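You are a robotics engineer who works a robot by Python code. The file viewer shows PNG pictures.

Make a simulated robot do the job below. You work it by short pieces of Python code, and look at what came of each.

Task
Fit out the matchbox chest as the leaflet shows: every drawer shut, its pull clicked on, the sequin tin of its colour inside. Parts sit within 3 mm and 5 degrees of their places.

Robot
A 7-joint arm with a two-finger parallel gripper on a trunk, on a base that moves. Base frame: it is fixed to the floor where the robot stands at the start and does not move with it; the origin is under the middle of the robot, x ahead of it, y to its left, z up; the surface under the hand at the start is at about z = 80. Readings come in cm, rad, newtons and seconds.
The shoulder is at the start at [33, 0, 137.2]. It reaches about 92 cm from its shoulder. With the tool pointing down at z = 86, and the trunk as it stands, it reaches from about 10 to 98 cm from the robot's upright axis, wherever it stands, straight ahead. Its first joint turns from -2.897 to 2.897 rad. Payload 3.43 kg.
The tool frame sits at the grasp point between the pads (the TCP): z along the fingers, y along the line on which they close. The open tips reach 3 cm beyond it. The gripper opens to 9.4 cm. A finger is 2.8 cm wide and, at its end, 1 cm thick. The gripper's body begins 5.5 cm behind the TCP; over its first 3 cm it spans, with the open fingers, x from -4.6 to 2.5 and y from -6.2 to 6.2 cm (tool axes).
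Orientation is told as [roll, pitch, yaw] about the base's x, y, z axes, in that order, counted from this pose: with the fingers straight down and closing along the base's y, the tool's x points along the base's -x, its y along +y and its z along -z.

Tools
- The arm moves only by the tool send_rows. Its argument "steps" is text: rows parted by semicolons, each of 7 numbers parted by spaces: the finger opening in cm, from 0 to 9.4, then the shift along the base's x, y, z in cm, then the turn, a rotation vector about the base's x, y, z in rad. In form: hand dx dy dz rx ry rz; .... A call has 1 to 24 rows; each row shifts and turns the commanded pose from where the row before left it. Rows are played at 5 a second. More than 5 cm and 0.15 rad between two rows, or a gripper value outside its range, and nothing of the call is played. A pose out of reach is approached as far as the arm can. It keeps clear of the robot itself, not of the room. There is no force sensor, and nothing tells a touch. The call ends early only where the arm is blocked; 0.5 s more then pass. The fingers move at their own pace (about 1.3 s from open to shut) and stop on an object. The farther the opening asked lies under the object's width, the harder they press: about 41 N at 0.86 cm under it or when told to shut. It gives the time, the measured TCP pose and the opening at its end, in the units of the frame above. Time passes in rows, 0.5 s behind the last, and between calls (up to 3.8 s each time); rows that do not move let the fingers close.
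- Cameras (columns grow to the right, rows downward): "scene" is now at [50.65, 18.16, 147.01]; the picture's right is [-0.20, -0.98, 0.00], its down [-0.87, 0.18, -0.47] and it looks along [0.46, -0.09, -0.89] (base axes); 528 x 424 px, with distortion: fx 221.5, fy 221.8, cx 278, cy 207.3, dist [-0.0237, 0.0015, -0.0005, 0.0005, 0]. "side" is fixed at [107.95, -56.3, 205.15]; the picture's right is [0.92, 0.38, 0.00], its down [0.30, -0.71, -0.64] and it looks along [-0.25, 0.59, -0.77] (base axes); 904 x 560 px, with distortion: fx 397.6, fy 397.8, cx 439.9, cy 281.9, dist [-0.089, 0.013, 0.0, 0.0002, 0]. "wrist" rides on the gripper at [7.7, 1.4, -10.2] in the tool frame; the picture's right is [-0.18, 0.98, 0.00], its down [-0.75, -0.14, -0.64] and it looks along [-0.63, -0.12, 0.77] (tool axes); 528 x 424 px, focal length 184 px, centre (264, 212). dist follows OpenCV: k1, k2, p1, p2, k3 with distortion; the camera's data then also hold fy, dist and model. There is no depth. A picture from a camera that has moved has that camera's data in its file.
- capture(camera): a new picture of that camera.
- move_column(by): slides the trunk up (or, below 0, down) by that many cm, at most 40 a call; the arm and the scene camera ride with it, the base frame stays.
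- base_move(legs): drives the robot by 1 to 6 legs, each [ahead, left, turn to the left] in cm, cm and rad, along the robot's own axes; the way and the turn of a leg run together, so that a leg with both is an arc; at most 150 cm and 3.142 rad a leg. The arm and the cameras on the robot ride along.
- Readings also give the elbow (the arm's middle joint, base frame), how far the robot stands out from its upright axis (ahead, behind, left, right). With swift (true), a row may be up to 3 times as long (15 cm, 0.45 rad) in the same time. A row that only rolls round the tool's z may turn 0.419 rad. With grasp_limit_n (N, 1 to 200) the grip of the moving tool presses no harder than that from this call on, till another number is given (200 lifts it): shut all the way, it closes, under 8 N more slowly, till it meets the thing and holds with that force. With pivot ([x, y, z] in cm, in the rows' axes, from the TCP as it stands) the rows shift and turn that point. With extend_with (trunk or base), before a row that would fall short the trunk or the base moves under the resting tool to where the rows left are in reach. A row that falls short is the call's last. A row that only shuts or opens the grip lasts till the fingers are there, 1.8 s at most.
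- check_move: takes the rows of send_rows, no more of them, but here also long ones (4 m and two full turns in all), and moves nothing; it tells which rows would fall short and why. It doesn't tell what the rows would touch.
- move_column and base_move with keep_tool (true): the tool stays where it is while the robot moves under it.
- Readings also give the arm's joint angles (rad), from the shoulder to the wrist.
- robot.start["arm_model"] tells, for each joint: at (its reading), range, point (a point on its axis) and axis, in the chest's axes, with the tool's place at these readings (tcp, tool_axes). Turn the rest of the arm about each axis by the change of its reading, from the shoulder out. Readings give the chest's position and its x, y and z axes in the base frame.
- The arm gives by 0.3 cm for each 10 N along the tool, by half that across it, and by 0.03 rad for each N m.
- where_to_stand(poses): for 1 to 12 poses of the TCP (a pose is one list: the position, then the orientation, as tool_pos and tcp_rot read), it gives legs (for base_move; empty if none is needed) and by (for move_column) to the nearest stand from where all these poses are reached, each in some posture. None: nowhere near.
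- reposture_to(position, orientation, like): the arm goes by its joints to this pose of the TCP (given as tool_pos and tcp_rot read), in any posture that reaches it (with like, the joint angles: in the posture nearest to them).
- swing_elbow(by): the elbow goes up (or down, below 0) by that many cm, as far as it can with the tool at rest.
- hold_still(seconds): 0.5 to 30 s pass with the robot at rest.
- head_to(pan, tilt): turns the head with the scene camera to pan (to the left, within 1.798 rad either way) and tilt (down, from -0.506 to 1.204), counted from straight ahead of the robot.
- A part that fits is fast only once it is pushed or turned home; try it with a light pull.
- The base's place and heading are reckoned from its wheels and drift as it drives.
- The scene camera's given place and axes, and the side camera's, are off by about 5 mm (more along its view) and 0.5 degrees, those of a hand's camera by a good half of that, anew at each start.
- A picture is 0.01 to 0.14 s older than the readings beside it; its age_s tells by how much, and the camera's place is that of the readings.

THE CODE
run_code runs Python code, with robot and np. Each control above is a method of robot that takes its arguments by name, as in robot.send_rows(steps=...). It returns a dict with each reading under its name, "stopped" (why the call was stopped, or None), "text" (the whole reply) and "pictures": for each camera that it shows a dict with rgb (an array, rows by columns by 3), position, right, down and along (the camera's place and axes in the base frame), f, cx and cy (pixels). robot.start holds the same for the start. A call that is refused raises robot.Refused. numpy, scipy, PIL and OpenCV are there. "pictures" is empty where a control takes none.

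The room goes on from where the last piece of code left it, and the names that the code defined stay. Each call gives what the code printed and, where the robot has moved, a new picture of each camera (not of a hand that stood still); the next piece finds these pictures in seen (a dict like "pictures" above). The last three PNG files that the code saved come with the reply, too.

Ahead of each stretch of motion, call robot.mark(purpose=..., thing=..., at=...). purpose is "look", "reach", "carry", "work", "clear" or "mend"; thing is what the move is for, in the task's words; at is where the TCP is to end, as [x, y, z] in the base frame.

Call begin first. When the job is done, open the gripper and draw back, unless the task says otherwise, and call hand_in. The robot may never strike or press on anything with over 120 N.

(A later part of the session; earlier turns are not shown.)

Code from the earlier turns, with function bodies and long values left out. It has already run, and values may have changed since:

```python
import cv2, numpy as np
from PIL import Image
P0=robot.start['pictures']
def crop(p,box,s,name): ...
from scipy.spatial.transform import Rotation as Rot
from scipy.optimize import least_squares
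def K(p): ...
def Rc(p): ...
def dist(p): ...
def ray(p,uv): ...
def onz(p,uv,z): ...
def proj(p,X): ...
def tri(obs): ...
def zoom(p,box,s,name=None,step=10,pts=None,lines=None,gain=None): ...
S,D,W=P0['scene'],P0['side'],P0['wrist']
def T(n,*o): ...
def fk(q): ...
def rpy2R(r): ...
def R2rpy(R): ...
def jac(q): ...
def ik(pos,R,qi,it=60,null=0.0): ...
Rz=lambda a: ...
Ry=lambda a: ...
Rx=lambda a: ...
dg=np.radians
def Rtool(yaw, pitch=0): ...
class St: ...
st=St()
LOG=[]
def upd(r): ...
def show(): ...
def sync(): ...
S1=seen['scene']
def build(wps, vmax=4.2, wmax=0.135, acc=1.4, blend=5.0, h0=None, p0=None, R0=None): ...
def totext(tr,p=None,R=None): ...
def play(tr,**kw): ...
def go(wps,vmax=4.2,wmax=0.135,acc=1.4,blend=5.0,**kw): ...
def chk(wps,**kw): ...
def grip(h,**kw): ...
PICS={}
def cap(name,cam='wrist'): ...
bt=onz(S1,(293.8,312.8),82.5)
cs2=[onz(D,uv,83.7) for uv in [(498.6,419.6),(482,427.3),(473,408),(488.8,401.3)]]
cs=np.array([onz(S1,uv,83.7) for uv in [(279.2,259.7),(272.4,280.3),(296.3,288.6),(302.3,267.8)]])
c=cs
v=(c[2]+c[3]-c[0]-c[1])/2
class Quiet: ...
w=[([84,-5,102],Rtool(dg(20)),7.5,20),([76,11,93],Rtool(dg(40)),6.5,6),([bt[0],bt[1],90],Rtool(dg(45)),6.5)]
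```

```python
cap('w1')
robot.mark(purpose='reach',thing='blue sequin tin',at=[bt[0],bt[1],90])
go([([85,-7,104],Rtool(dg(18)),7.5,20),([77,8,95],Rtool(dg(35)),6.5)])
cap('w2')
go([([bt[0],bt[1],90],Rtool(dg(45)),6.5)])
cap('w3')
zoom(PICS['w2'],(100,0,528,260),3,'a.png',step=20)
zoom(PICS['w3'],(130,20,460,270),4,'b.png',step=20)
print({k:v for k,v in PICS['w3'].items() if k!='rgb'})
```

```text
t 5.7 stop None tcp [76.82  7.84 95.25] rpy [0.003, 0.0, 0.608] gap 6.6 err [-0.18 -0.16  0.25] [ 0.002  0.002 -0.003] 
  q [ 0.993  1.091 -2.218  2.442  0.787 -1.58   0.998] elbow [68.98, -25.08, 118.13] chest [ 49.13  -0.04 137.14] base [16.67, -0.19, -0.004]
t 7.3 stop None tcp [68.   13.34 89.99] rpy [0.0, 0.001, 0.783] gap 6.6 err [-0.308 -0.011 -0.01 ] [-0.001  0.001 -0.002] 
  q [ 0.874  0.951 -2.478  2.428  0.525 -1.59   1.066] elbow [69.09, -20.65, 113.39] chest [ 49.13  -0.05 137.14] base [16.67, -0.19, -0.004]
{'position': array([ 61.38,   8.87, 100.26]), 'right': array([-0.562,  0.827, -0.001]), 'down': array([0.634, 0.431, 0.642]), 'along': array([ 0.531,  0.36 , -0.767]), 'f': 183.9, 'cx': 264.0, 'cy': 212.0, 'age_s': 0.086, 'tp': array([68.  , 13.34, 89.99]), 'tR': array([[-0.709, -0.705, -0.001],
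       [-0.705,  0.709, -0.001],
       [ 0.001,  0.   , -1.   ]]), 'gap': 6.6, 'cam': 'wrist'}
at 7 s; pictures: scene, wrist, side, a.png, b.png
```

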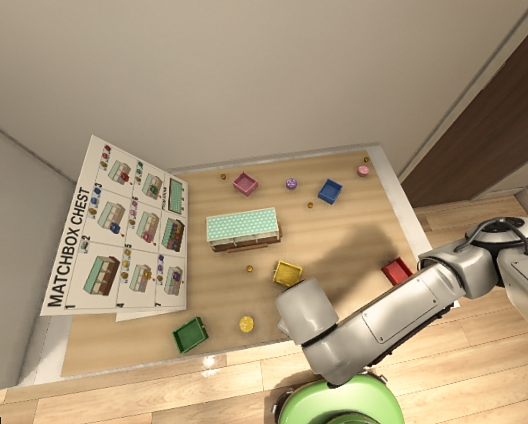

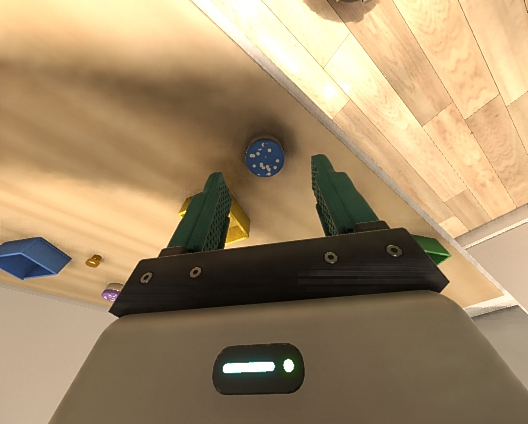

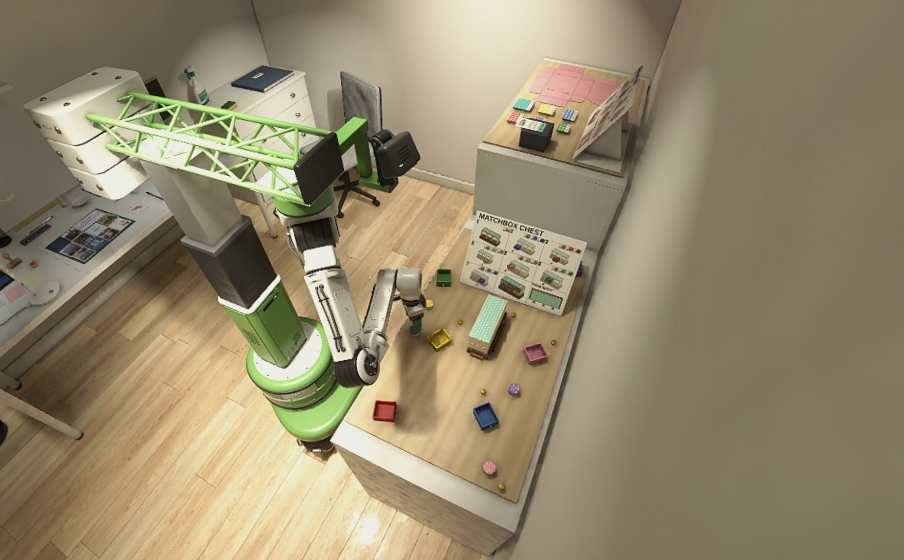

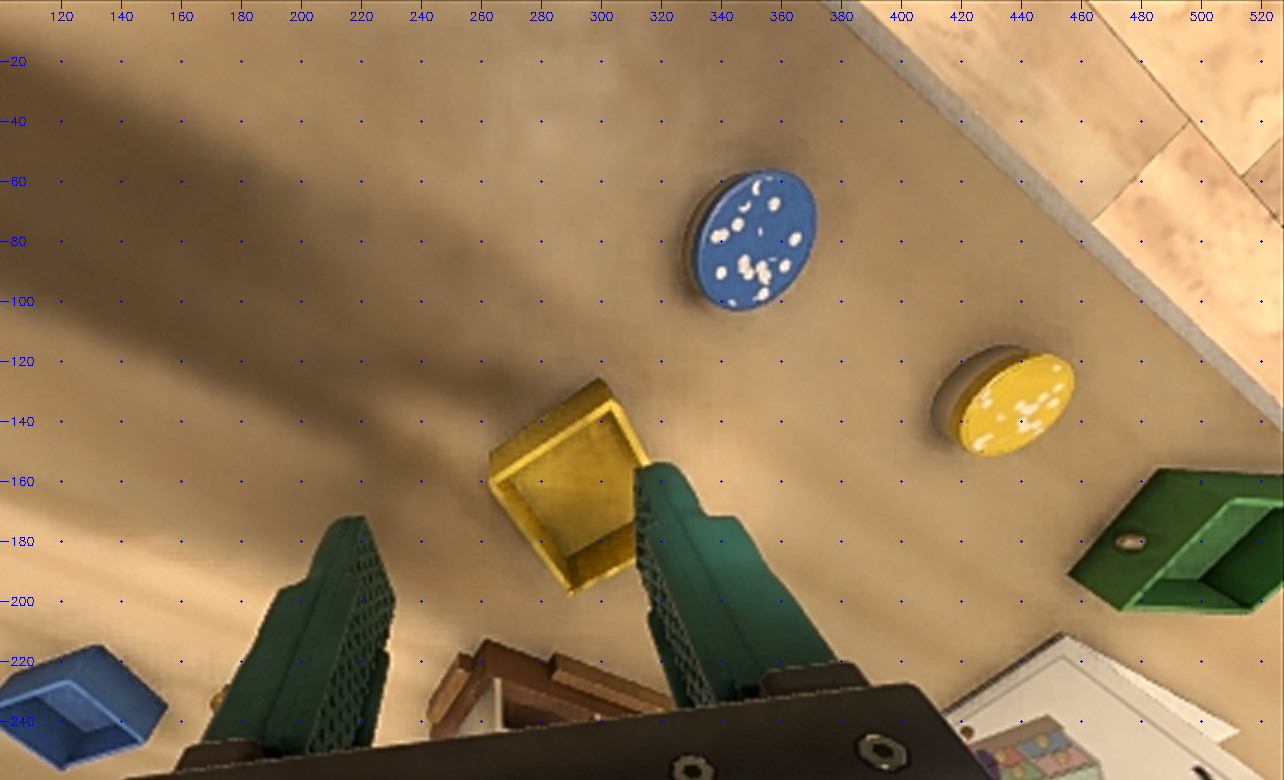

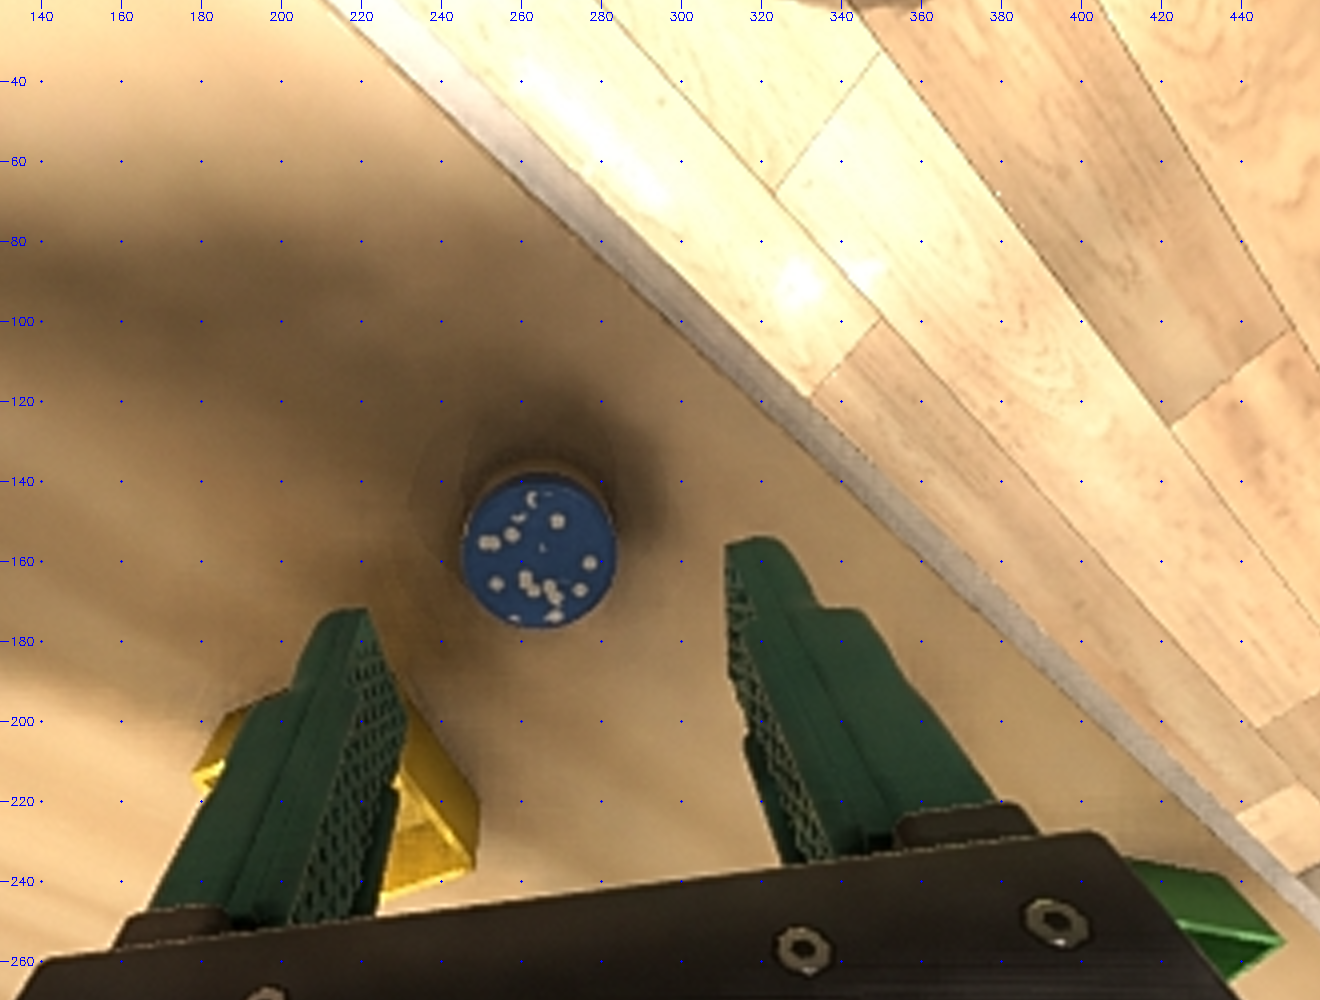

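```python
def toolcam(p):
    R=p['tR'];q=dict(p); q['position']=R.T@(np.array(p['position'])-p['tp'])
    for k in('right','down','along'): q[k]=R.T@np.array(p[k])
    return q
for n in ('w1','w2','w3'):
    t=toolcam(PICS[n]);print(t['position'],t['right'],t['down'],t['along'])
t=toolcam(PICS['w3']);g=6.6
pts=proj(t,[[x,y,z] for x in(-1.4,1.4) for y in(-g/2,g/2) for z in(3,)]+[[1.4,g/2+1,3],[1.4,-g/2-1,3]]);print(pts)
zoom(PICS['w3'],(160,135,400,260),6,'a.png',step=10,pts=pts,gain=0.6)
zoom(PICS['w3'],(235,128,295,185),16,'b.png',step=5,gain=0.8)
zoom(PICS['w2'],(320,50,380,110),16,'c.png',step=5,gain=0.8)
```

```text
[  7.884   1.496 -10.188] [-0.183  0.983  0.   ] [-0.754 -0.14  -0.642] [-0.631 -0.118  0.767]
[  7.691   1.618 -10.045] [-0.184  0.983  0.002] [-0.754 -0.14  -0.642] [-0.631 -0.12   0.767]
[  7.856   1.501 -10.262] [-0.185  0.983  0.   ] [-0.753 -0.142 -0.643] [-0.631 -0.119  0.766]
[[230.721 202.311]
 [304.589 190.94 ]
 [220.31  174.974]
 [302.907 160.636]
 [316.238 158.321]
 [208.554 177.015]]
at 7 s; pictures: a.png, b.png, c.png
```

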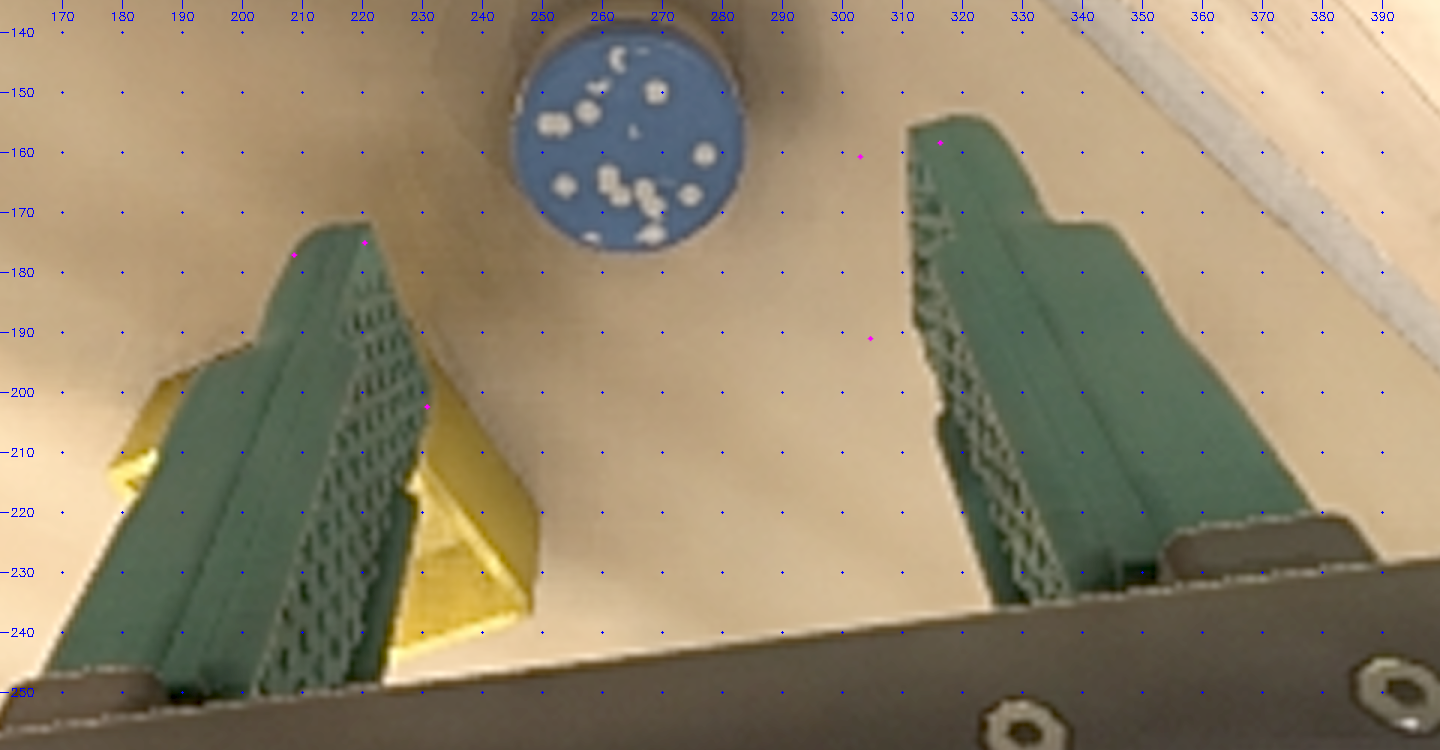

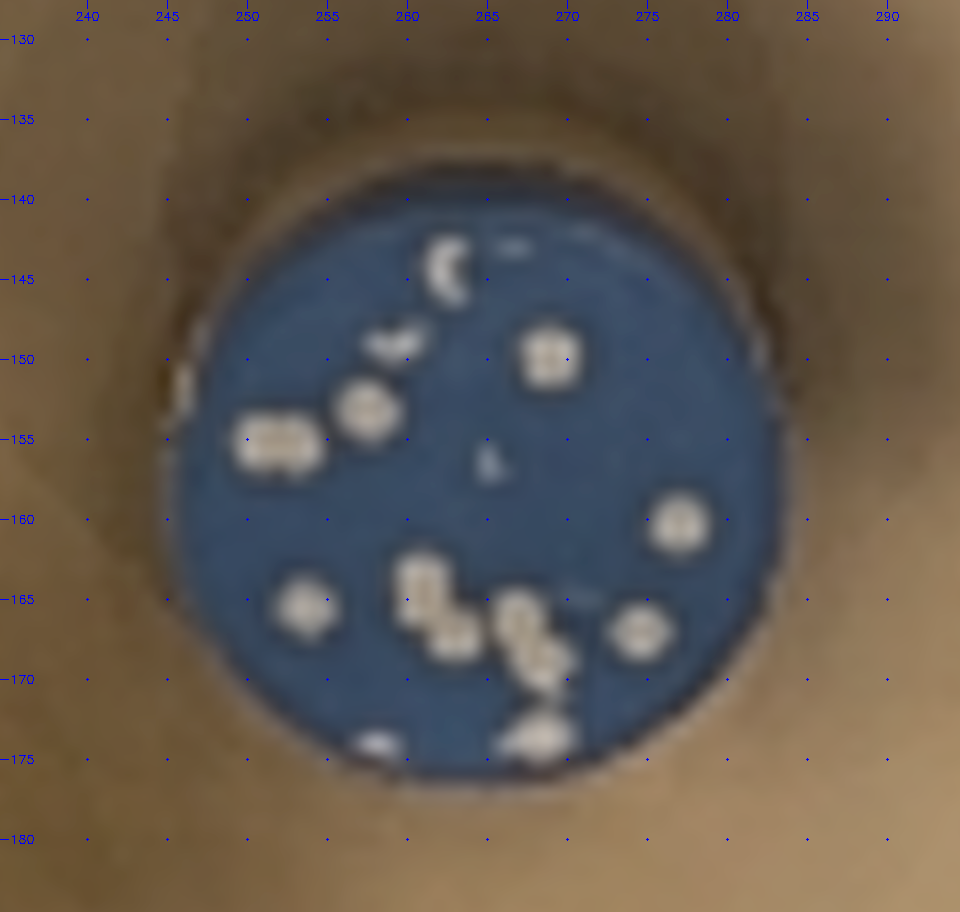

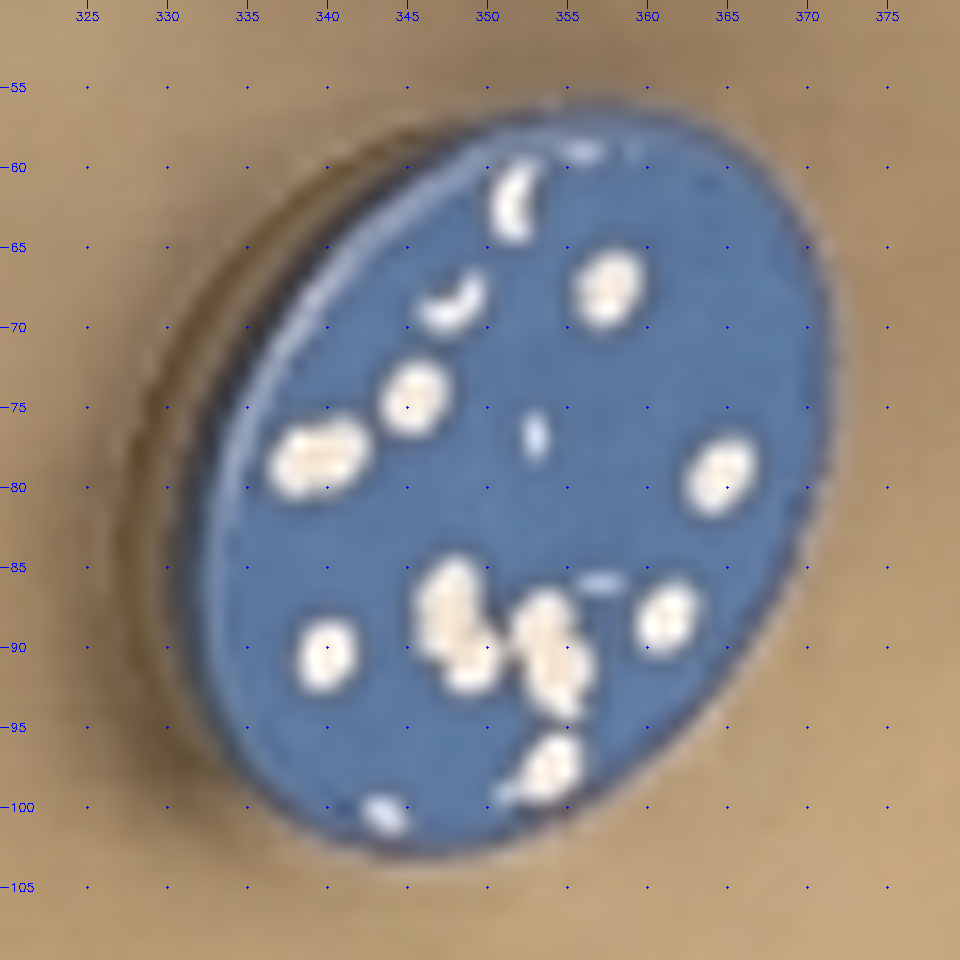

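```python
zoom(PICS['w1'],(175,160,235,235),14,'a.png',step=5,gain=0.6)
zoom(PICS['w1'],(320,140,385,215),14,'b.png',step=5,gain=0.6)
a=zoom(PICS['w3'],(190,160,245,235),13,step=5,gain=0.6);b=zoom(PICS['w3'],(300,145,355,220),13,step=5,gain=0.6);Image.fromarray(np.hstack([a,b])).save('c.png')
r=st.r;p,R,_,_=fk(st.q);A=np.array(r['chest axes']).T
print(A@p+st.ch,R2rpy(A@R),st.mp,r['tcp_rot'])
r2=robot.capture(camera='wrist');print(r2['text']);print(r2['pictures']['wrist']['position'],PICS['w3']['position'])
print(LOG[0]);print(LOG[1])
```

```text
[68.072 13.522 90.095] [ 0.    -0.     0.783] [68.   13.34 89.99] [0.0, 0.001, 0.783]
taken
[ 61.38   8.87 100.26] [ 61.38   8.87 100.26]
time: 5.7
tool_pos: [76.82, 7.84, 95.25]
tcp_rot: [0.003, 0.0, 0.608]
finger_gap: 6.6
joint angles: [0.993, 1.091, -2.218, 2.442, 0.787, -1.58, 0.998]
elbow: [68.98, -25.08, 118.13]
joints allow a turn about the tool's z of: [2.443, -4.538]
trunk travel left (down, up): [-56.7, 4.3]
robot x, y, heading: [16.67, -0.19, -0.004]
stands out: [65.6, 45.0, 29.0, 31.8]
chest position: [49.13, -0.04, 137.14]
chest axes: [[1.0, -0.003, -0.0002], [0.003, 1.0, 0.0], [0.0002, 0.0, 1.0]]
head pan, tilt: [-0.204, 1.087]
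time: 7.3
tool_pos: [68.0, 13.34, 89.99]
tcp_rot: [0.0, 0.001, 0.783]
finger_gap: 6.6
joint angles: [0.874, 0.951, -2.478, 2.428, 0.525, -1.59, 1.066]
elbow: [69.09, -20.65, 113.39]
joints allow a turn about the tool's z of: [2.269, -4.363]
trunk travel left (down, up): [-56.7, 4.3]
robot x, y, heading: [16.67, -0.19, -0.004]
stands out: [60.7, 45.0, 29.0, 29.0]
chest position: [49.13, -0.05, 137.14]
chest axes: [[1.0, -0.0031, -0.0001], [0.0031, 1.0, 0.0], [0.0001, 0.0, 1.0]]
head pan, tilt: [-0.204, 1.087]
at 7 s; pictures: a.png, b.png, c.png
```

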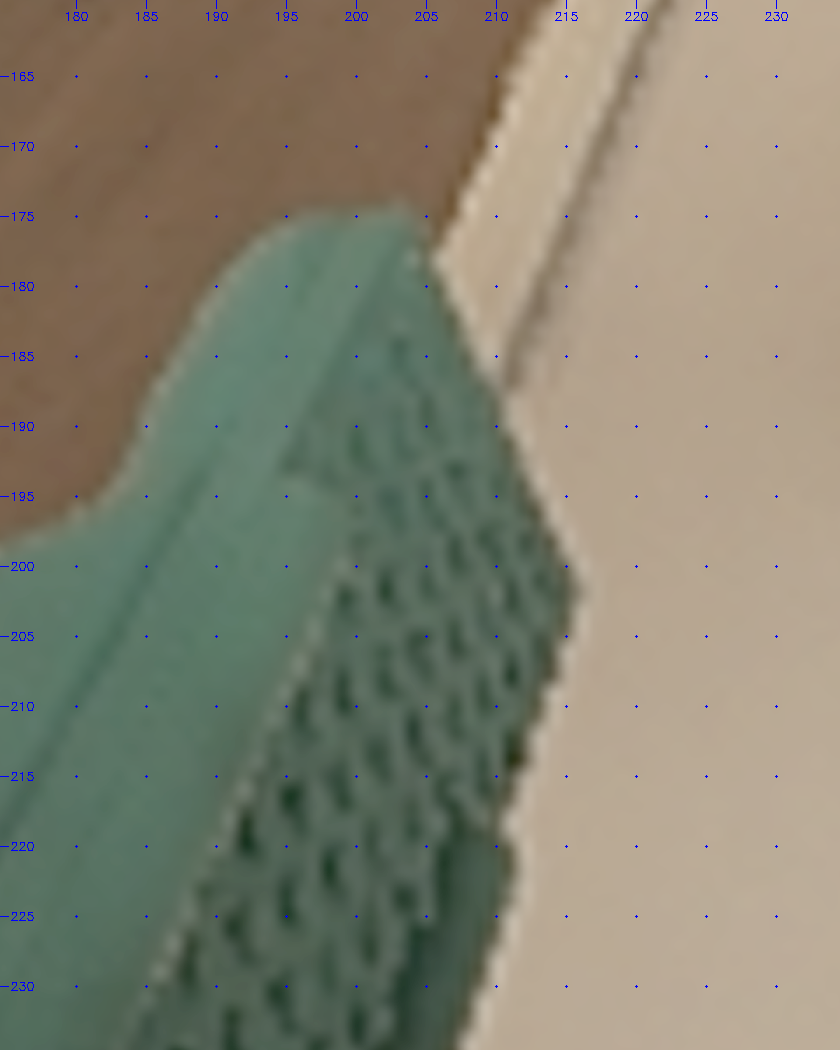

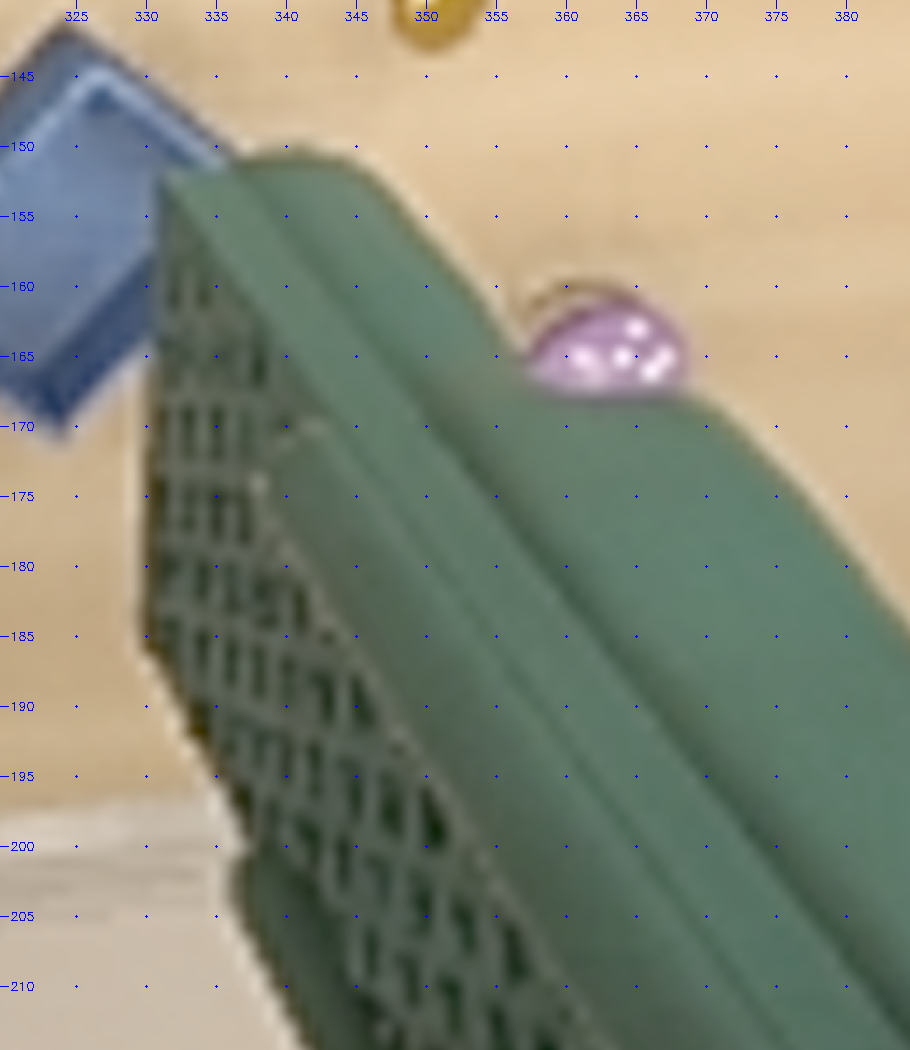

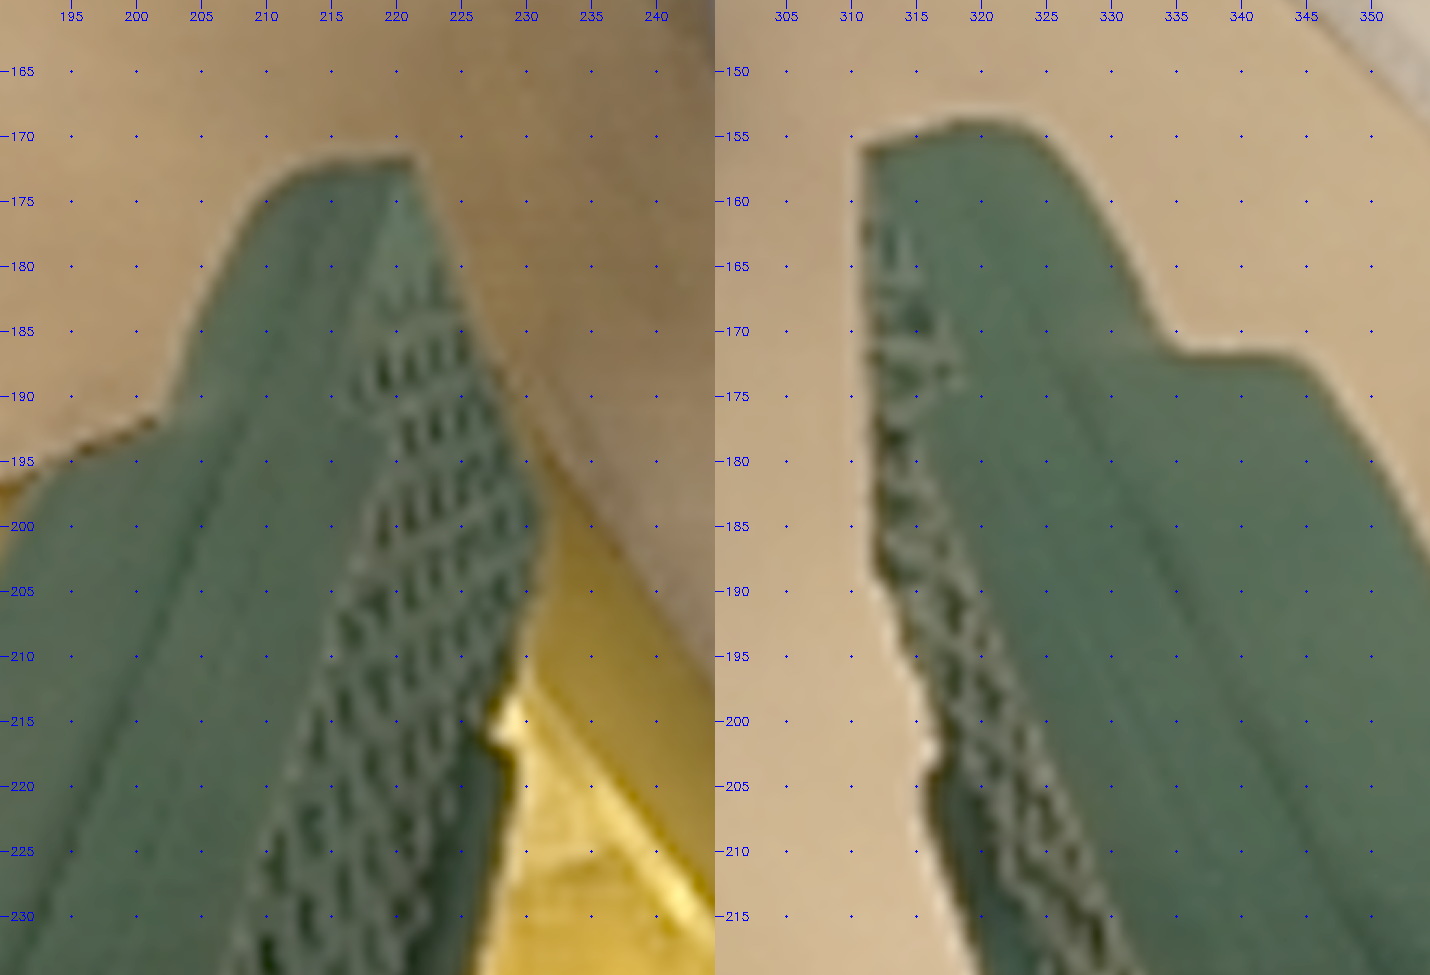

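```python
C0=np.array([7.7,1.45,-10.2]); 
Rn=np.array([[-0.1838,0.983,0.0],[-0.7535,-0.1409,-0.6421],[-0.6312,-0.118,0.7666]]);u,_,vt=np.linalg.svd(Rn);Rn=u@vt
def camtool(c):
    R=Rn@Rot.from_rotvec(c[3:6]).as_matrix()
    return dict(position=C0+c[:3],right=R[0],down=R[1],along=R[2],f=183.9*(1+(c[6] if len(c)>6 else 0)),cx=263.5+(c[7] if len(c)>7 else 0),cy=211.5+(c[8] if len(c)>8 else 0))
FO=[(9.4,1.4,-1,(203.8,174.1)),(9.4,-1.4,-1,(216.1,201.8)),(9.4,1.4,1,(330.7,152.2)),(9.4,-1.4,1,(329.7,185.5)),
    (6.6,1.4,-1,(221.4,171.5)),(6.6,-1.4,-1,(231.6,199.7)),(6.6,1.4,1,(310.8,155.7)),(6.6,-1.4,1,(311.7,188.3))]
def fres(c,zt=3.0,wx=1.0): 
    t=camtool(c);return np.concatenate([proj(t,[x*wx,s*g/2,zt])[0]-uv for g,x,s,uv in FO])
s=least_squares(lambda c:np.r_[fres(c[:6],3,c[6])/0.3,c[3:6]/0.005],np.r_[np.zeros(6),1]);print(s.x,fres(s.x[:6],3,s.x[6]))
zoom(PICS['w1'],(250,0,528,200),5,'a.png',step=10)
zoom(PICS['w2'],(230,110,330,250),9,'b.png',step=10)
zoom(PICS['w2'],(400,100,528,220),9,'c.png',step=10)
```

```text
[-0.52  -0.395  0.712 -0.005 -0.001  0.002  0.968] [-0.074  0.033 -0.05   0.433  0.432  0.193 -0.269 -0.25  -0.031 -0.377  0.282  0.161 -0.058  0.172 -0.267 -0.354]
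at 7 s; pictures: a.png, b.png, c.png
```

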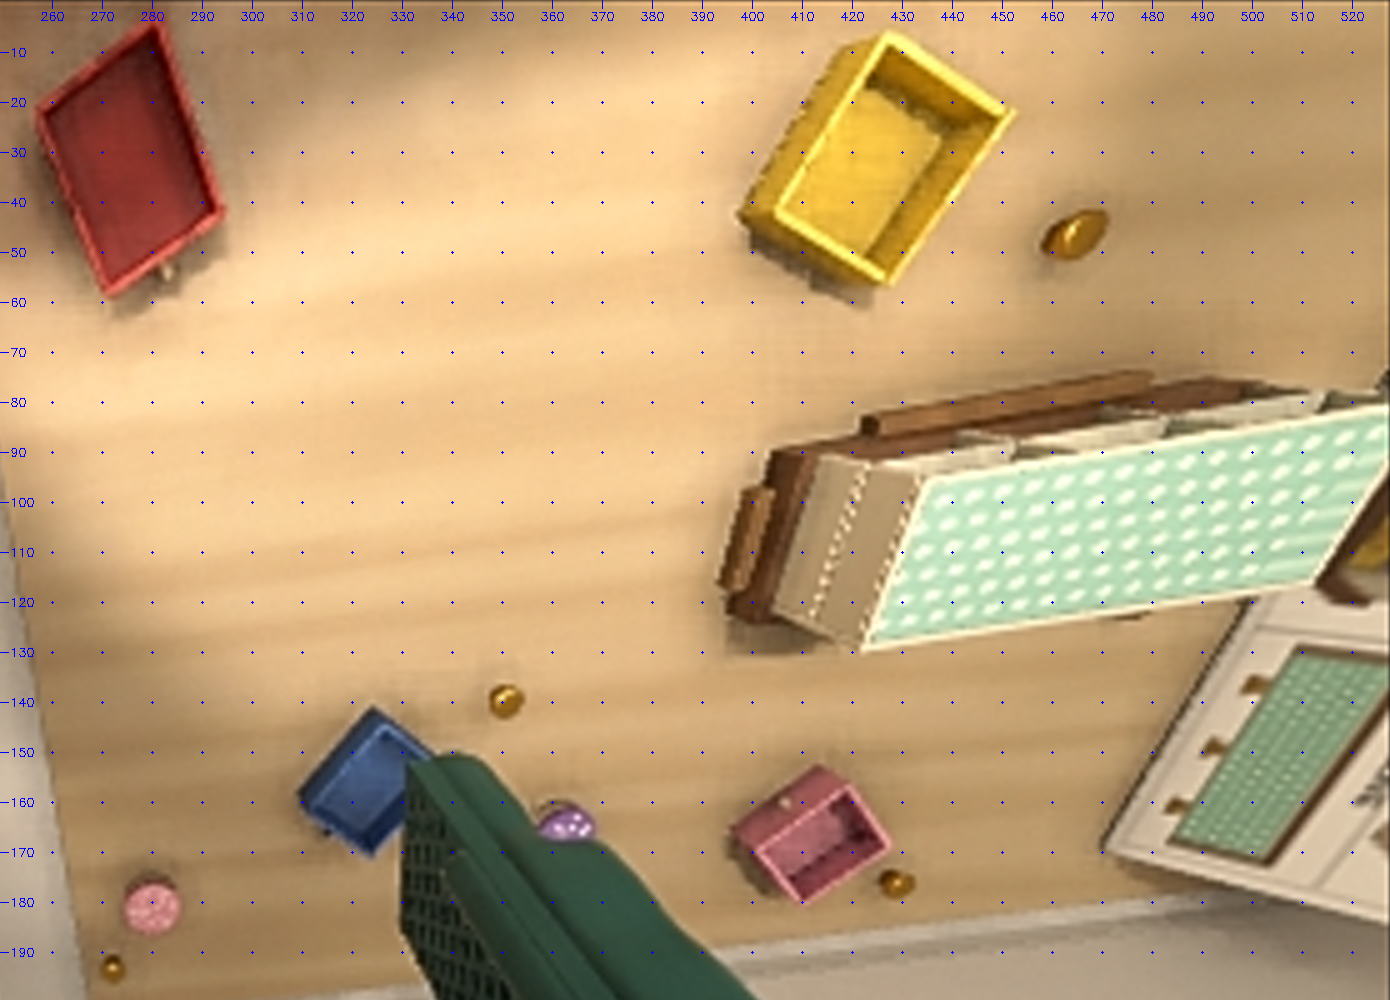

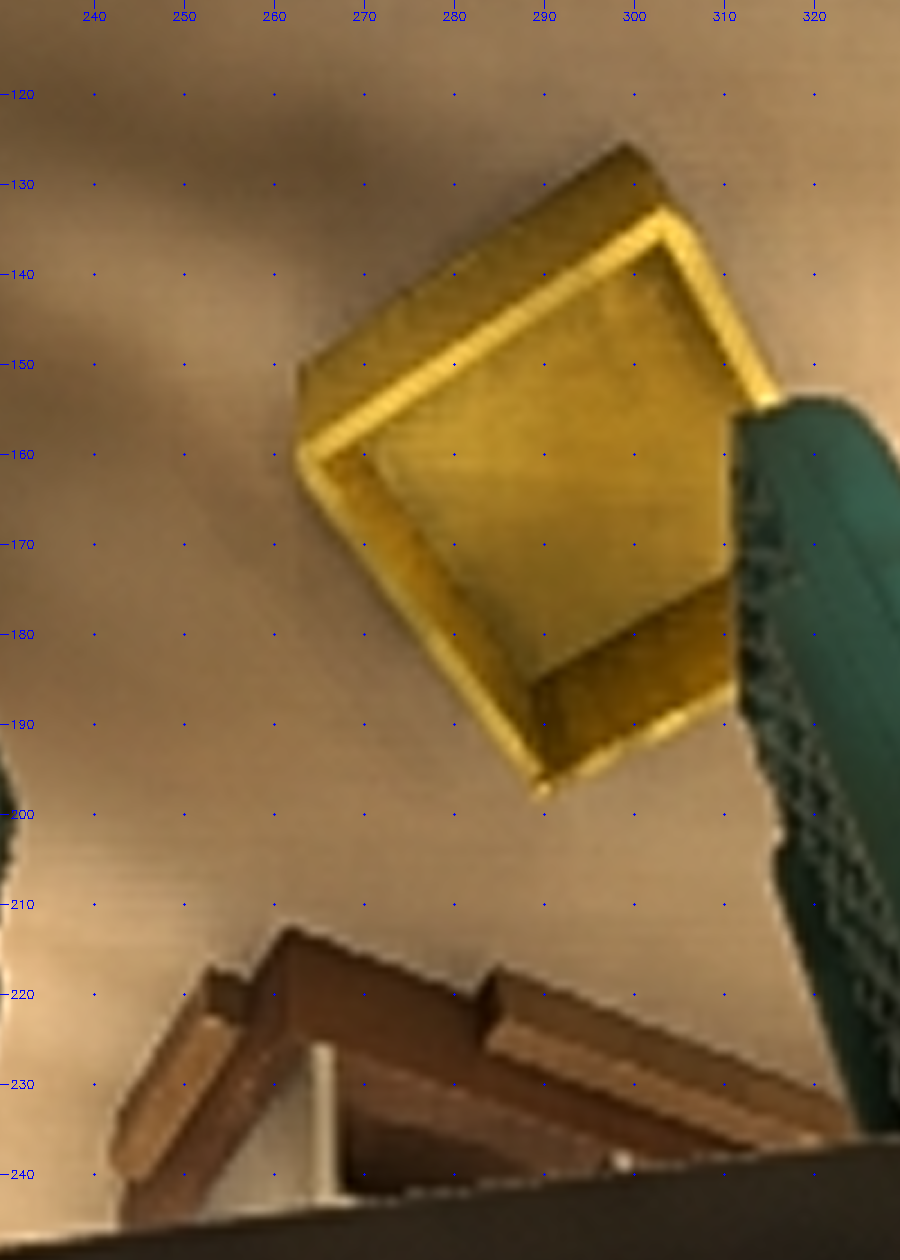

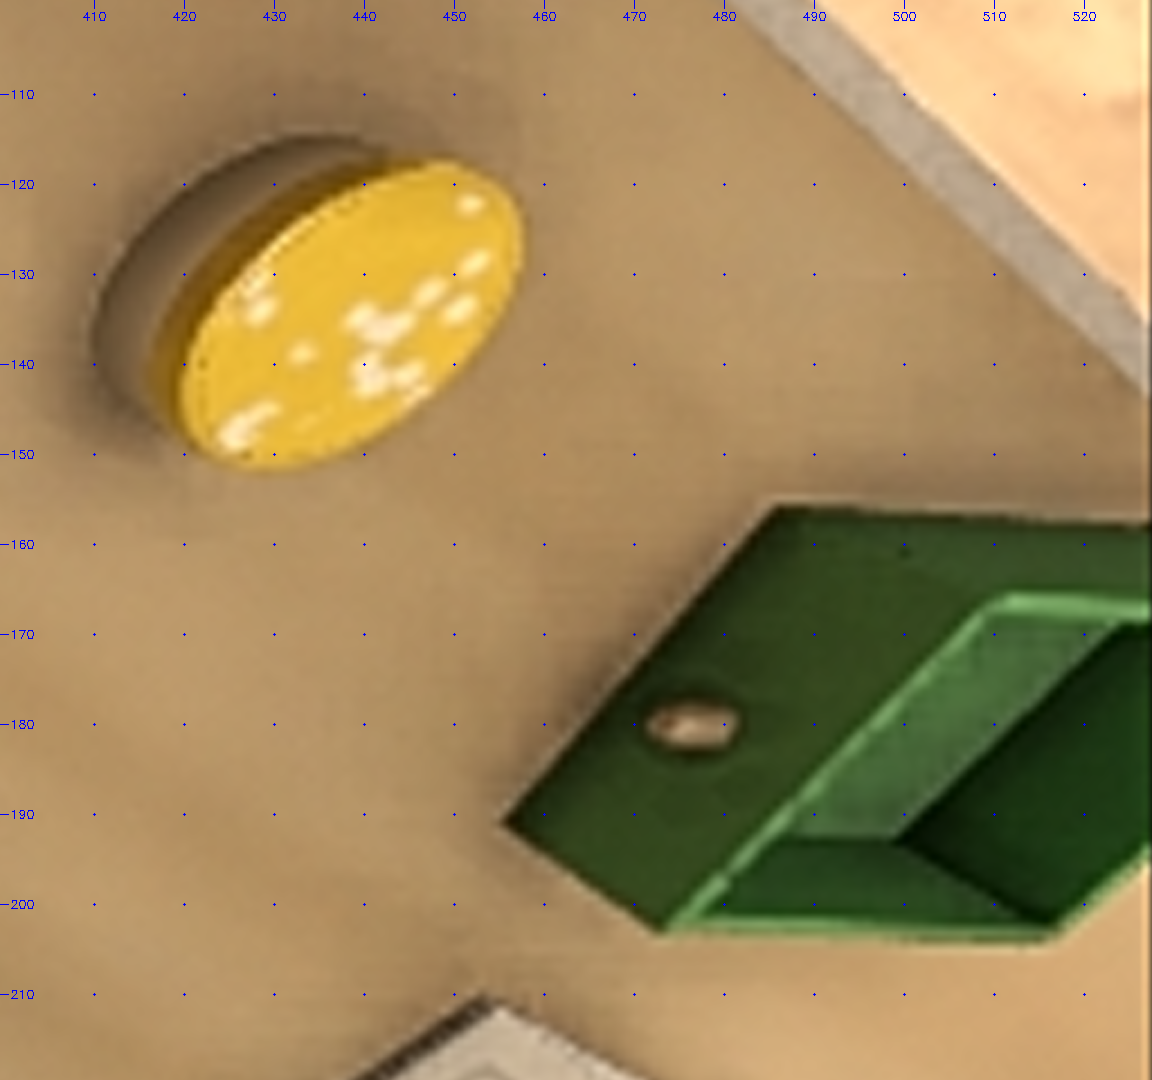

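```python
CAL=np.r_[s.x[:6]]
def toolpose(p):
    # mean of the two readings of the tool pose
    Rt=Rc(p).T@Rn; u,_,vt=np.linalg.svd(Rt);Rt=u@vt
    return 0.5*(np.array(p['position'])-Rt@C0+p['tp']),Rt
def wc(p,c=None,dp=None):
    c=CAL if c is None else c; t=camtool(c); tp,Rt=toolpose(p)
    if dp is None: dp=p.get('dp',np.zeros(6))
    tp=tp+dp[:3];Rt=Rot.from_rotvec(dp[3:]).as_matrix()@Rt
    q=dict(t); q['position']=tp+Rt@t['position']
    for k in('right','down','along'): q[k]=Rt@t[k]
    q['rgb']=p['rgb'];q['tp']=tp;q['tR']=Rt;q['gap']=p['gap'];return q
OBS={'s1':{'w2':(357.6,67.6),'w3':(268.9,149.8)},'s2':{'w2':(345.4,74.4),'w3':(257.5,153.1)},'s3':{'w2':(364.5,79.3),'w3':(277,160.3)},'s4':{'w2':(361.2,88.2),'w3':(274.6,167)},'s5':{'w2':(340,90.5),'w3':(253.7,165.5)},'s6':{'w2':(339.6,78.2),'w3':(252,155.2)},
 'yBL':{'w1':(404,42.6),'w2':(262.3,160.3),'w3':(177.5,213)},'yFL':{'w1':(427,5.3),'w2':(303.8,132.4)},'yBR':{'w1':(427.6,56.7),'w2':(290,198.4)},'yBLb':{'w1':(396.6,42.6),'w2':(262.6,150.2)},
 'yFR':{'w1':(452.8,22),'w3':(248.4,236.3)},'plinth':{'w1':(403.8,89.6),'w2':(261.8,212.3)},'chestFRb':{'w1':(413,90.3),'w2':(264.3,225.5)}}
def BA(OBS,fing=True,sp=0.07,fix=None):
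    names=sorted({k for o in OBS.values() for k in o});pn=list(OBS)
    X0=np.array([tri([(wc(PICS[k]),uv) for k,uv in OBS[n].items()])[0] for n in pn])
    def f(x):
        c=x[:6];dp=x[6:6+6*len(names)].reshape(-1,6);X=x[6+6*len(names):].reshape(-1,3)
        cams={k:wc(PICS[k],c,dp[i]) for i,k in enumerate(names)};r=[]
        for j,n in enumerate(pn):
            for k,uv in OBS[n].items(): r.append((proj(cams[k],X[j])[0]-uv)/0.35)
        r+=[(dp[:,:3]/sp).ravel(),(dp[:,3:]/0.0015).ravel(),c[:3]/0.7,c[3:]/0.005]
        if fing: r.append(fres(c,3,0.97)/0.4)
        return np.concatenate(r)
    s=least_squares(f,np.r_[CAL,np.zeros(6*len(names)),X0.ravel()],loss='soft_l1',f_scale=2)
    cov=np.linalg.inv(s.jac.T@s.jac)
    print('cal',s.x[:6],'sd',np.sqrt(np.diag(cov))[:6],'cost',s.cost)
    dp=s.x[6:6+6*len(names)].reshape(-1,6);X=s.x[6+6*len(names):].reshape(-1,3)
    return s.x[:6],dict(zip(names,dp)),dict(zip(pn,X))
for fg in (False,True):
    c,dp,X=BA(OBS,fg);print(dp);print(X)
print(np.linalg.norm(X['yBL']-X['yFL']),np.linalg.norm(X['yBL']-X['yBR']),np.linalg.norm(X['yFL']-X['yFR']),np.linalg.norm(X['yFR']-X['yBR']))
```

```text
cal [-0.269 -0.332 -0.001 -0.002  0.     0.001] sd [0.477 0.384 0.7   0.004 0.005 0.005] cost 2.2077787654611534
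{'w1': array([-0.005, -0.006, -0.002, -0.   , -0.   ,  0.   ]), 'w2': array([ 0.008,  0.006, -0.01 ,  0.   ,  0.   , -0.001]), 'w3': array([-0.003, -0.001,  0.013, -0.   , -0.   ,  0.   ])}
{'s1': array([67.08 , 12.969, 83.347]), 's2': array([67.959, 12.271, 83.32 ]), 's3': array([67.498, 14.235, 83.307]), 's4': array([68.192, 14.457, 83.326]), 's5': array([69.22 , 12.641, 83.351]), 's6': array([68.426, 11.95 , 83.327]), 'yBL': array([78.939,  8.389, 84.037]), 'yFL': array([74.006, 11.221, 84.184]), 'yBR': array([82.46 , 14.254, 84.202]), 'yBLb': array([78.819,  8.377, 81.137]), 'yFR': array([77.44 , 17.107, 84.304]), 'plinth': array([88.801, 12.672, 81.177]), 'chestFRb': array([88.676, 13.064, 84.349])}
cal [-0.487 -0.461  0.716 -0.     0.001  0.002] sd [0.049 0.048 0.043 0.002 0.004 0.003] cost 6.987336172698374
{'w1': array([ 0.008,  0.014,  0.01 ,  0.   , -0.   ,  0.   ]), 'w2': array([ 0.004,  0.012, -0.011,  0.   ,  0.   , -0.001]), 'w3': array([-0.013, -0.026,  0.001, -0.   , -0.   ,  0.   ])}
{'s1': array([67.306, 13.041, 82.607]), 's2': array([68.187, 12.344, 82.576]), 's3': array([67.723, 14.309, 82.569]), 's4': array([68.418, 14.533, 82.586]), 's5': array([69.45 , 12.717, 82.605]), 's6': array([68.656, 12.024, 82.582]), 'yBL': array([79.2  ,  8.47 , 83.265]), 'yFL': array([74.252, 11.307, 83.402]), 'yBR': array([82.722, 14.353, 83.439]), 'yBLb': array([79.081,  8.463, 80.348]), 'yFR': array([77.686, 17.202, 83.55 ]), 'plinth': array([89.084, 12.782, 80.4  ]), 'chestFRb': array([88.955, 13.168, 83.585])}
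5.705390377611348 6.859093833129909 6.823310141621662 5.7876531243991165
at 7 s; pictures: none, as the robot has not moved
```

```python
CAL=c.copy()
def onplane(p,uv,n,d0):
    o,d=ray(p,uv);n=np.array(n,float);return o+d*(d0-n@o)/(n@d)
t=camtool(CAL)
for uv in [(310.8,155.7),(319,153.7),(324.5,155),(328.5,160),(331.5,165.5),(334.5,171.3),(344,171.8),(349,177),(356,189),(379,220)]:
    print(uv,onplane(t,uv,[1,0,0],1.36)-[0,3.3,0])
for uv in [(221.4,171.5),(213,172.3),(209,175.5),(205,183),(202.5,191),(193,196),(186,211),(168,246)]:
    print(uv,onplane(t,uv,[1,0,0],1.36)+[0,3.3,0])
from scipy.ndimage import map_coordinates
def sample(img,uv):
    return np.stack([map_coordinates(img[...,k],[uv[...,1],uv[...,0]],order=1,mode='nearest') for k in range(3)],-1)
def edges(cam,P3,Tn,rng=4,minmag=4):
    img=cam['rgb'].astype(float); uv=proj(cam,P3); t=proj(cam,P3+0.02*Tn)-uv; t/=np.linalg.norm(t,axis=1)[:,None]+1e-12; n=np.c_[-t[:,1],t[:,0]]
    o=np.arange(-rng-0.75,rng+0.76,0.25)
    pr=sum(sample(img,uv[:,None]+o[None,:,None]*n[:,None]+k*t[:,None]) for k in(-1,0,1))/3
    g=np.linalg.norm(pr[:,4:]-pr[:,:-4],axis=2);oo=o[2:-2]
    gw=g*np.exp(-0.5*(oo/(rng*0.9))**2)
    i=gw[:,1:-1].argmax(1)+1;k=np.arange(len(i))
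    for _ in range(3): i=np.clip(i+(g[k,np.minimum(i+1,len(oo)-1)]>g[k,i]).astype(int)-(g[k,i-1]>g[k,i]).astype(int),1,len(oo)-2)
    a,b,c_=g[k,i-1],g[k,i],g[k,i+1];den=a-2*b+c_;d=oo[i]+0.25*np.where(den<-1e-9,np.clip(0.5*(a-c_)/np.where(den<-1e-9,den,-1),-1,1),0)
    ok=(b>minmag)&(uv[:,0]>2)&(uv[:,0]<img.shape[1]-3)&(uv[:,1]>2)&(uv[:,1]<img.shape[0]-3)&(np.abs(d)<rng)
    return uv+d[:,None]*n,n,ok
def circ(cx,cy,z,r,n=60):
    a=np.linspace(0,2*np.pi,n,endpoint=False);return np.c_[cx+r*np.cos(a),cy+r*np.sin(a),np.full(n,z)],np.c_[-np.sin(a),np.cos(a),0*a]
def fit_tin(cam,xy,z=82.6,r=None,rngs=(8,4,2,2)):
    x=np.array([xy[0],xy[1],r or 1.9])
    for rng in rngs:
        P,Tn=circ(x[0],x[1],z,x[2]);e,n,ok=edges(cam,P,Tn,rng)
        far=((P-[x[0],x[1],z])[:,:2]@(np.array([x[0],x[1]])-cam['position'][:2]))/x[2]/np.linalg.norm(x[:2]-cam['position'][:2])>-0.45
        ok&=far
        def f(v): return np.r_[((proj(cam,circ(v[0],v[1],z,v[2])[0])-e)*n).sum(1)[ok],(v[2]-(r or 1.9))*(200 if r else 0.1)]
        s=least_squares(f,x,loss='soft_l1',f_scale=0.3);x=s.x
    return x,np.median(np.abs(s.fun))
for n in('w2','w3'): print(fit_tin(wc(PICS[n]),(68.35,13.35)))
cam=wc(PICS['w2'])
for uv in [(262.3,160.3),(265.5,160.6),(303.8,132.4),(303,136.3),(290,198.4),(289.8,195.3)]: print(onz(cam,uv,83.4))
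print(onz(cam,(288.7,185.6),80.7),onz(cam,(288.7,185.6),80.5))
x,_=fit_tin(wc(PICS['w3']),(68.35,13.35))
zoom(PICS['w3'],(235,128,295,185),12,'b.png',step=5,gain=0.8,pts=proj(wc(PICS['w3']),circ(x[0],x[1],82.6,x[2])[0]))
```

```text
(310.8, 155.7) [1.36  0.005 3.01 ]
(319, 153.7) [1.36  0.595 3.103]
(324.5, 155) [1.36  0.888 2.752]
(328.5, 160) [1.36  0.94  1.925]
(331.5, 165.5) [1.36  0.914 1.136]
(334.5, 171.3) [1.36  0.88  0.387]
(344, 171.8) [1.36  1.351 0.163]
(349, 177) [ 1.36   1.416 -0.462]
(356, 189) [ 1.36   1.348 -1.652]
(379, 220) [ 1.36   1.392 -3.965]
(221.4, 171.5) [1.36  0.011 2.944]
(213, 172.3) [ 1.36  -0.672  3.053]
(209, 175.5) [ 1.36  -0.89   2.634]
(205, 183) [ 1.36  -0.933  1.59 ]
(202.5, 191) [ 1.36  -0.842  0.567]
(193, 196) [ 1.36  -1.368  0.138]
(186, 211) [ 1.36  -1.327 -1.365]
(168, 246) [ 1.36  -1.346 -3.921]
(array([68.376, 13.217,  1.879]), np.float64(0.12106310591562608))
(array([68.34 , 13.253,  1.889]), np.float64(0.14528385041167333))
[79.142  8.447 83.4  ]
[79.016  8.82  83.4  ]
[74.26  11.305 83.4  ]
[74.655 11.45  83.4  ]
[82.756 14.382 83.4  ]
[82.3  14.09 83.4 ]
[82.327 14.256 80.7  ] [82.427 14.337 80.5  ]
at 7 s; pictures: b.png
```

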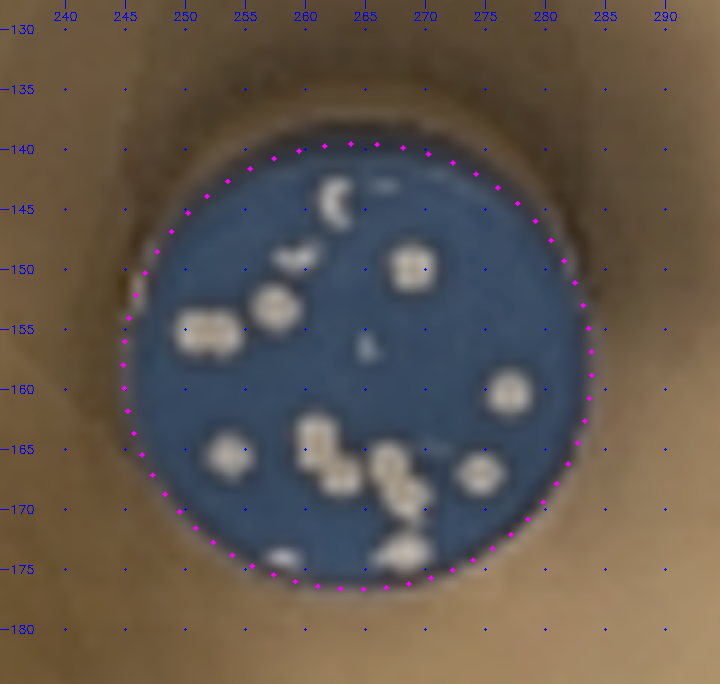

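```python
ZT=80.35
def now():
    p=cap('_now'); tp,Rt=toolpose(p); return tp,Rt
def cmd(target,pic=None):
    tp,_=toolpose(pic) if pic is not None else now(); return st.p+np.array(target,float)-tp
tgt=[68.35,13.24,84.55]
robot.mark(purpose='reach',thing='blue sequin tin',at=tgt)
go([(cmd(tgt),Rtool(dg(45)),5.0)],acc=1.0)
cap('w4')
grip(0.0,grasp_limit_n=15)
cap('w5')
for n in('w4','w5'): print(toolpose(PICS[n])[0],toolcam(PICS[n])['position'],fit_tin(wc(PICS[n]),(68.35,13.24),r=1.885))
zoom(PICS['w5'],(200,130,340,250),7,'a.png',gain=0.7)
```

```text
t 9.4 stop None tcp [68.51 13.34 84.59] rpy [-0.001, 0.005, 0.783] gap 4.92 err [-0.214  0.049  0.064] [-0.004  0.003 -0.002] 
  q [ 0.874  0.913 -2.538  2.265  0.473 -1.466  1.026] elbow [68.18, -19.92, 112.19] chest [ 49.13  -0.05 137.14] base [16.67, -0.19, -0.004]
t 10.9 stop None tcp [68.54 13.3  84.48] rpy [-0.001, 0.005, 0.783] gap 3.68 err [-0.184  0.009 -0.046] [-0.004  0.003 -0.002] 
  q [ 0.874  0.911 -2.536  2.264  0.473 -1.464  1.025] elbow [68.24, -19.85, 111.93] chest [ 49.13  -0.05 137.14] base [16.67, -0.19, -0.004]
[68.484 13.318 84.497] [ 7.789  1.485 -9.993] (array([68.333, 13.219,  1.885]), np.float64(0.16849194215553376))
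[68.587 13.284 84.446] [  7.663   1.386 -10.123] (array([68.515, 13.122,  1.885]), np.float64(0.2802679518617721))
at 11 s; pictures: scene, wrist, side, a.png
```

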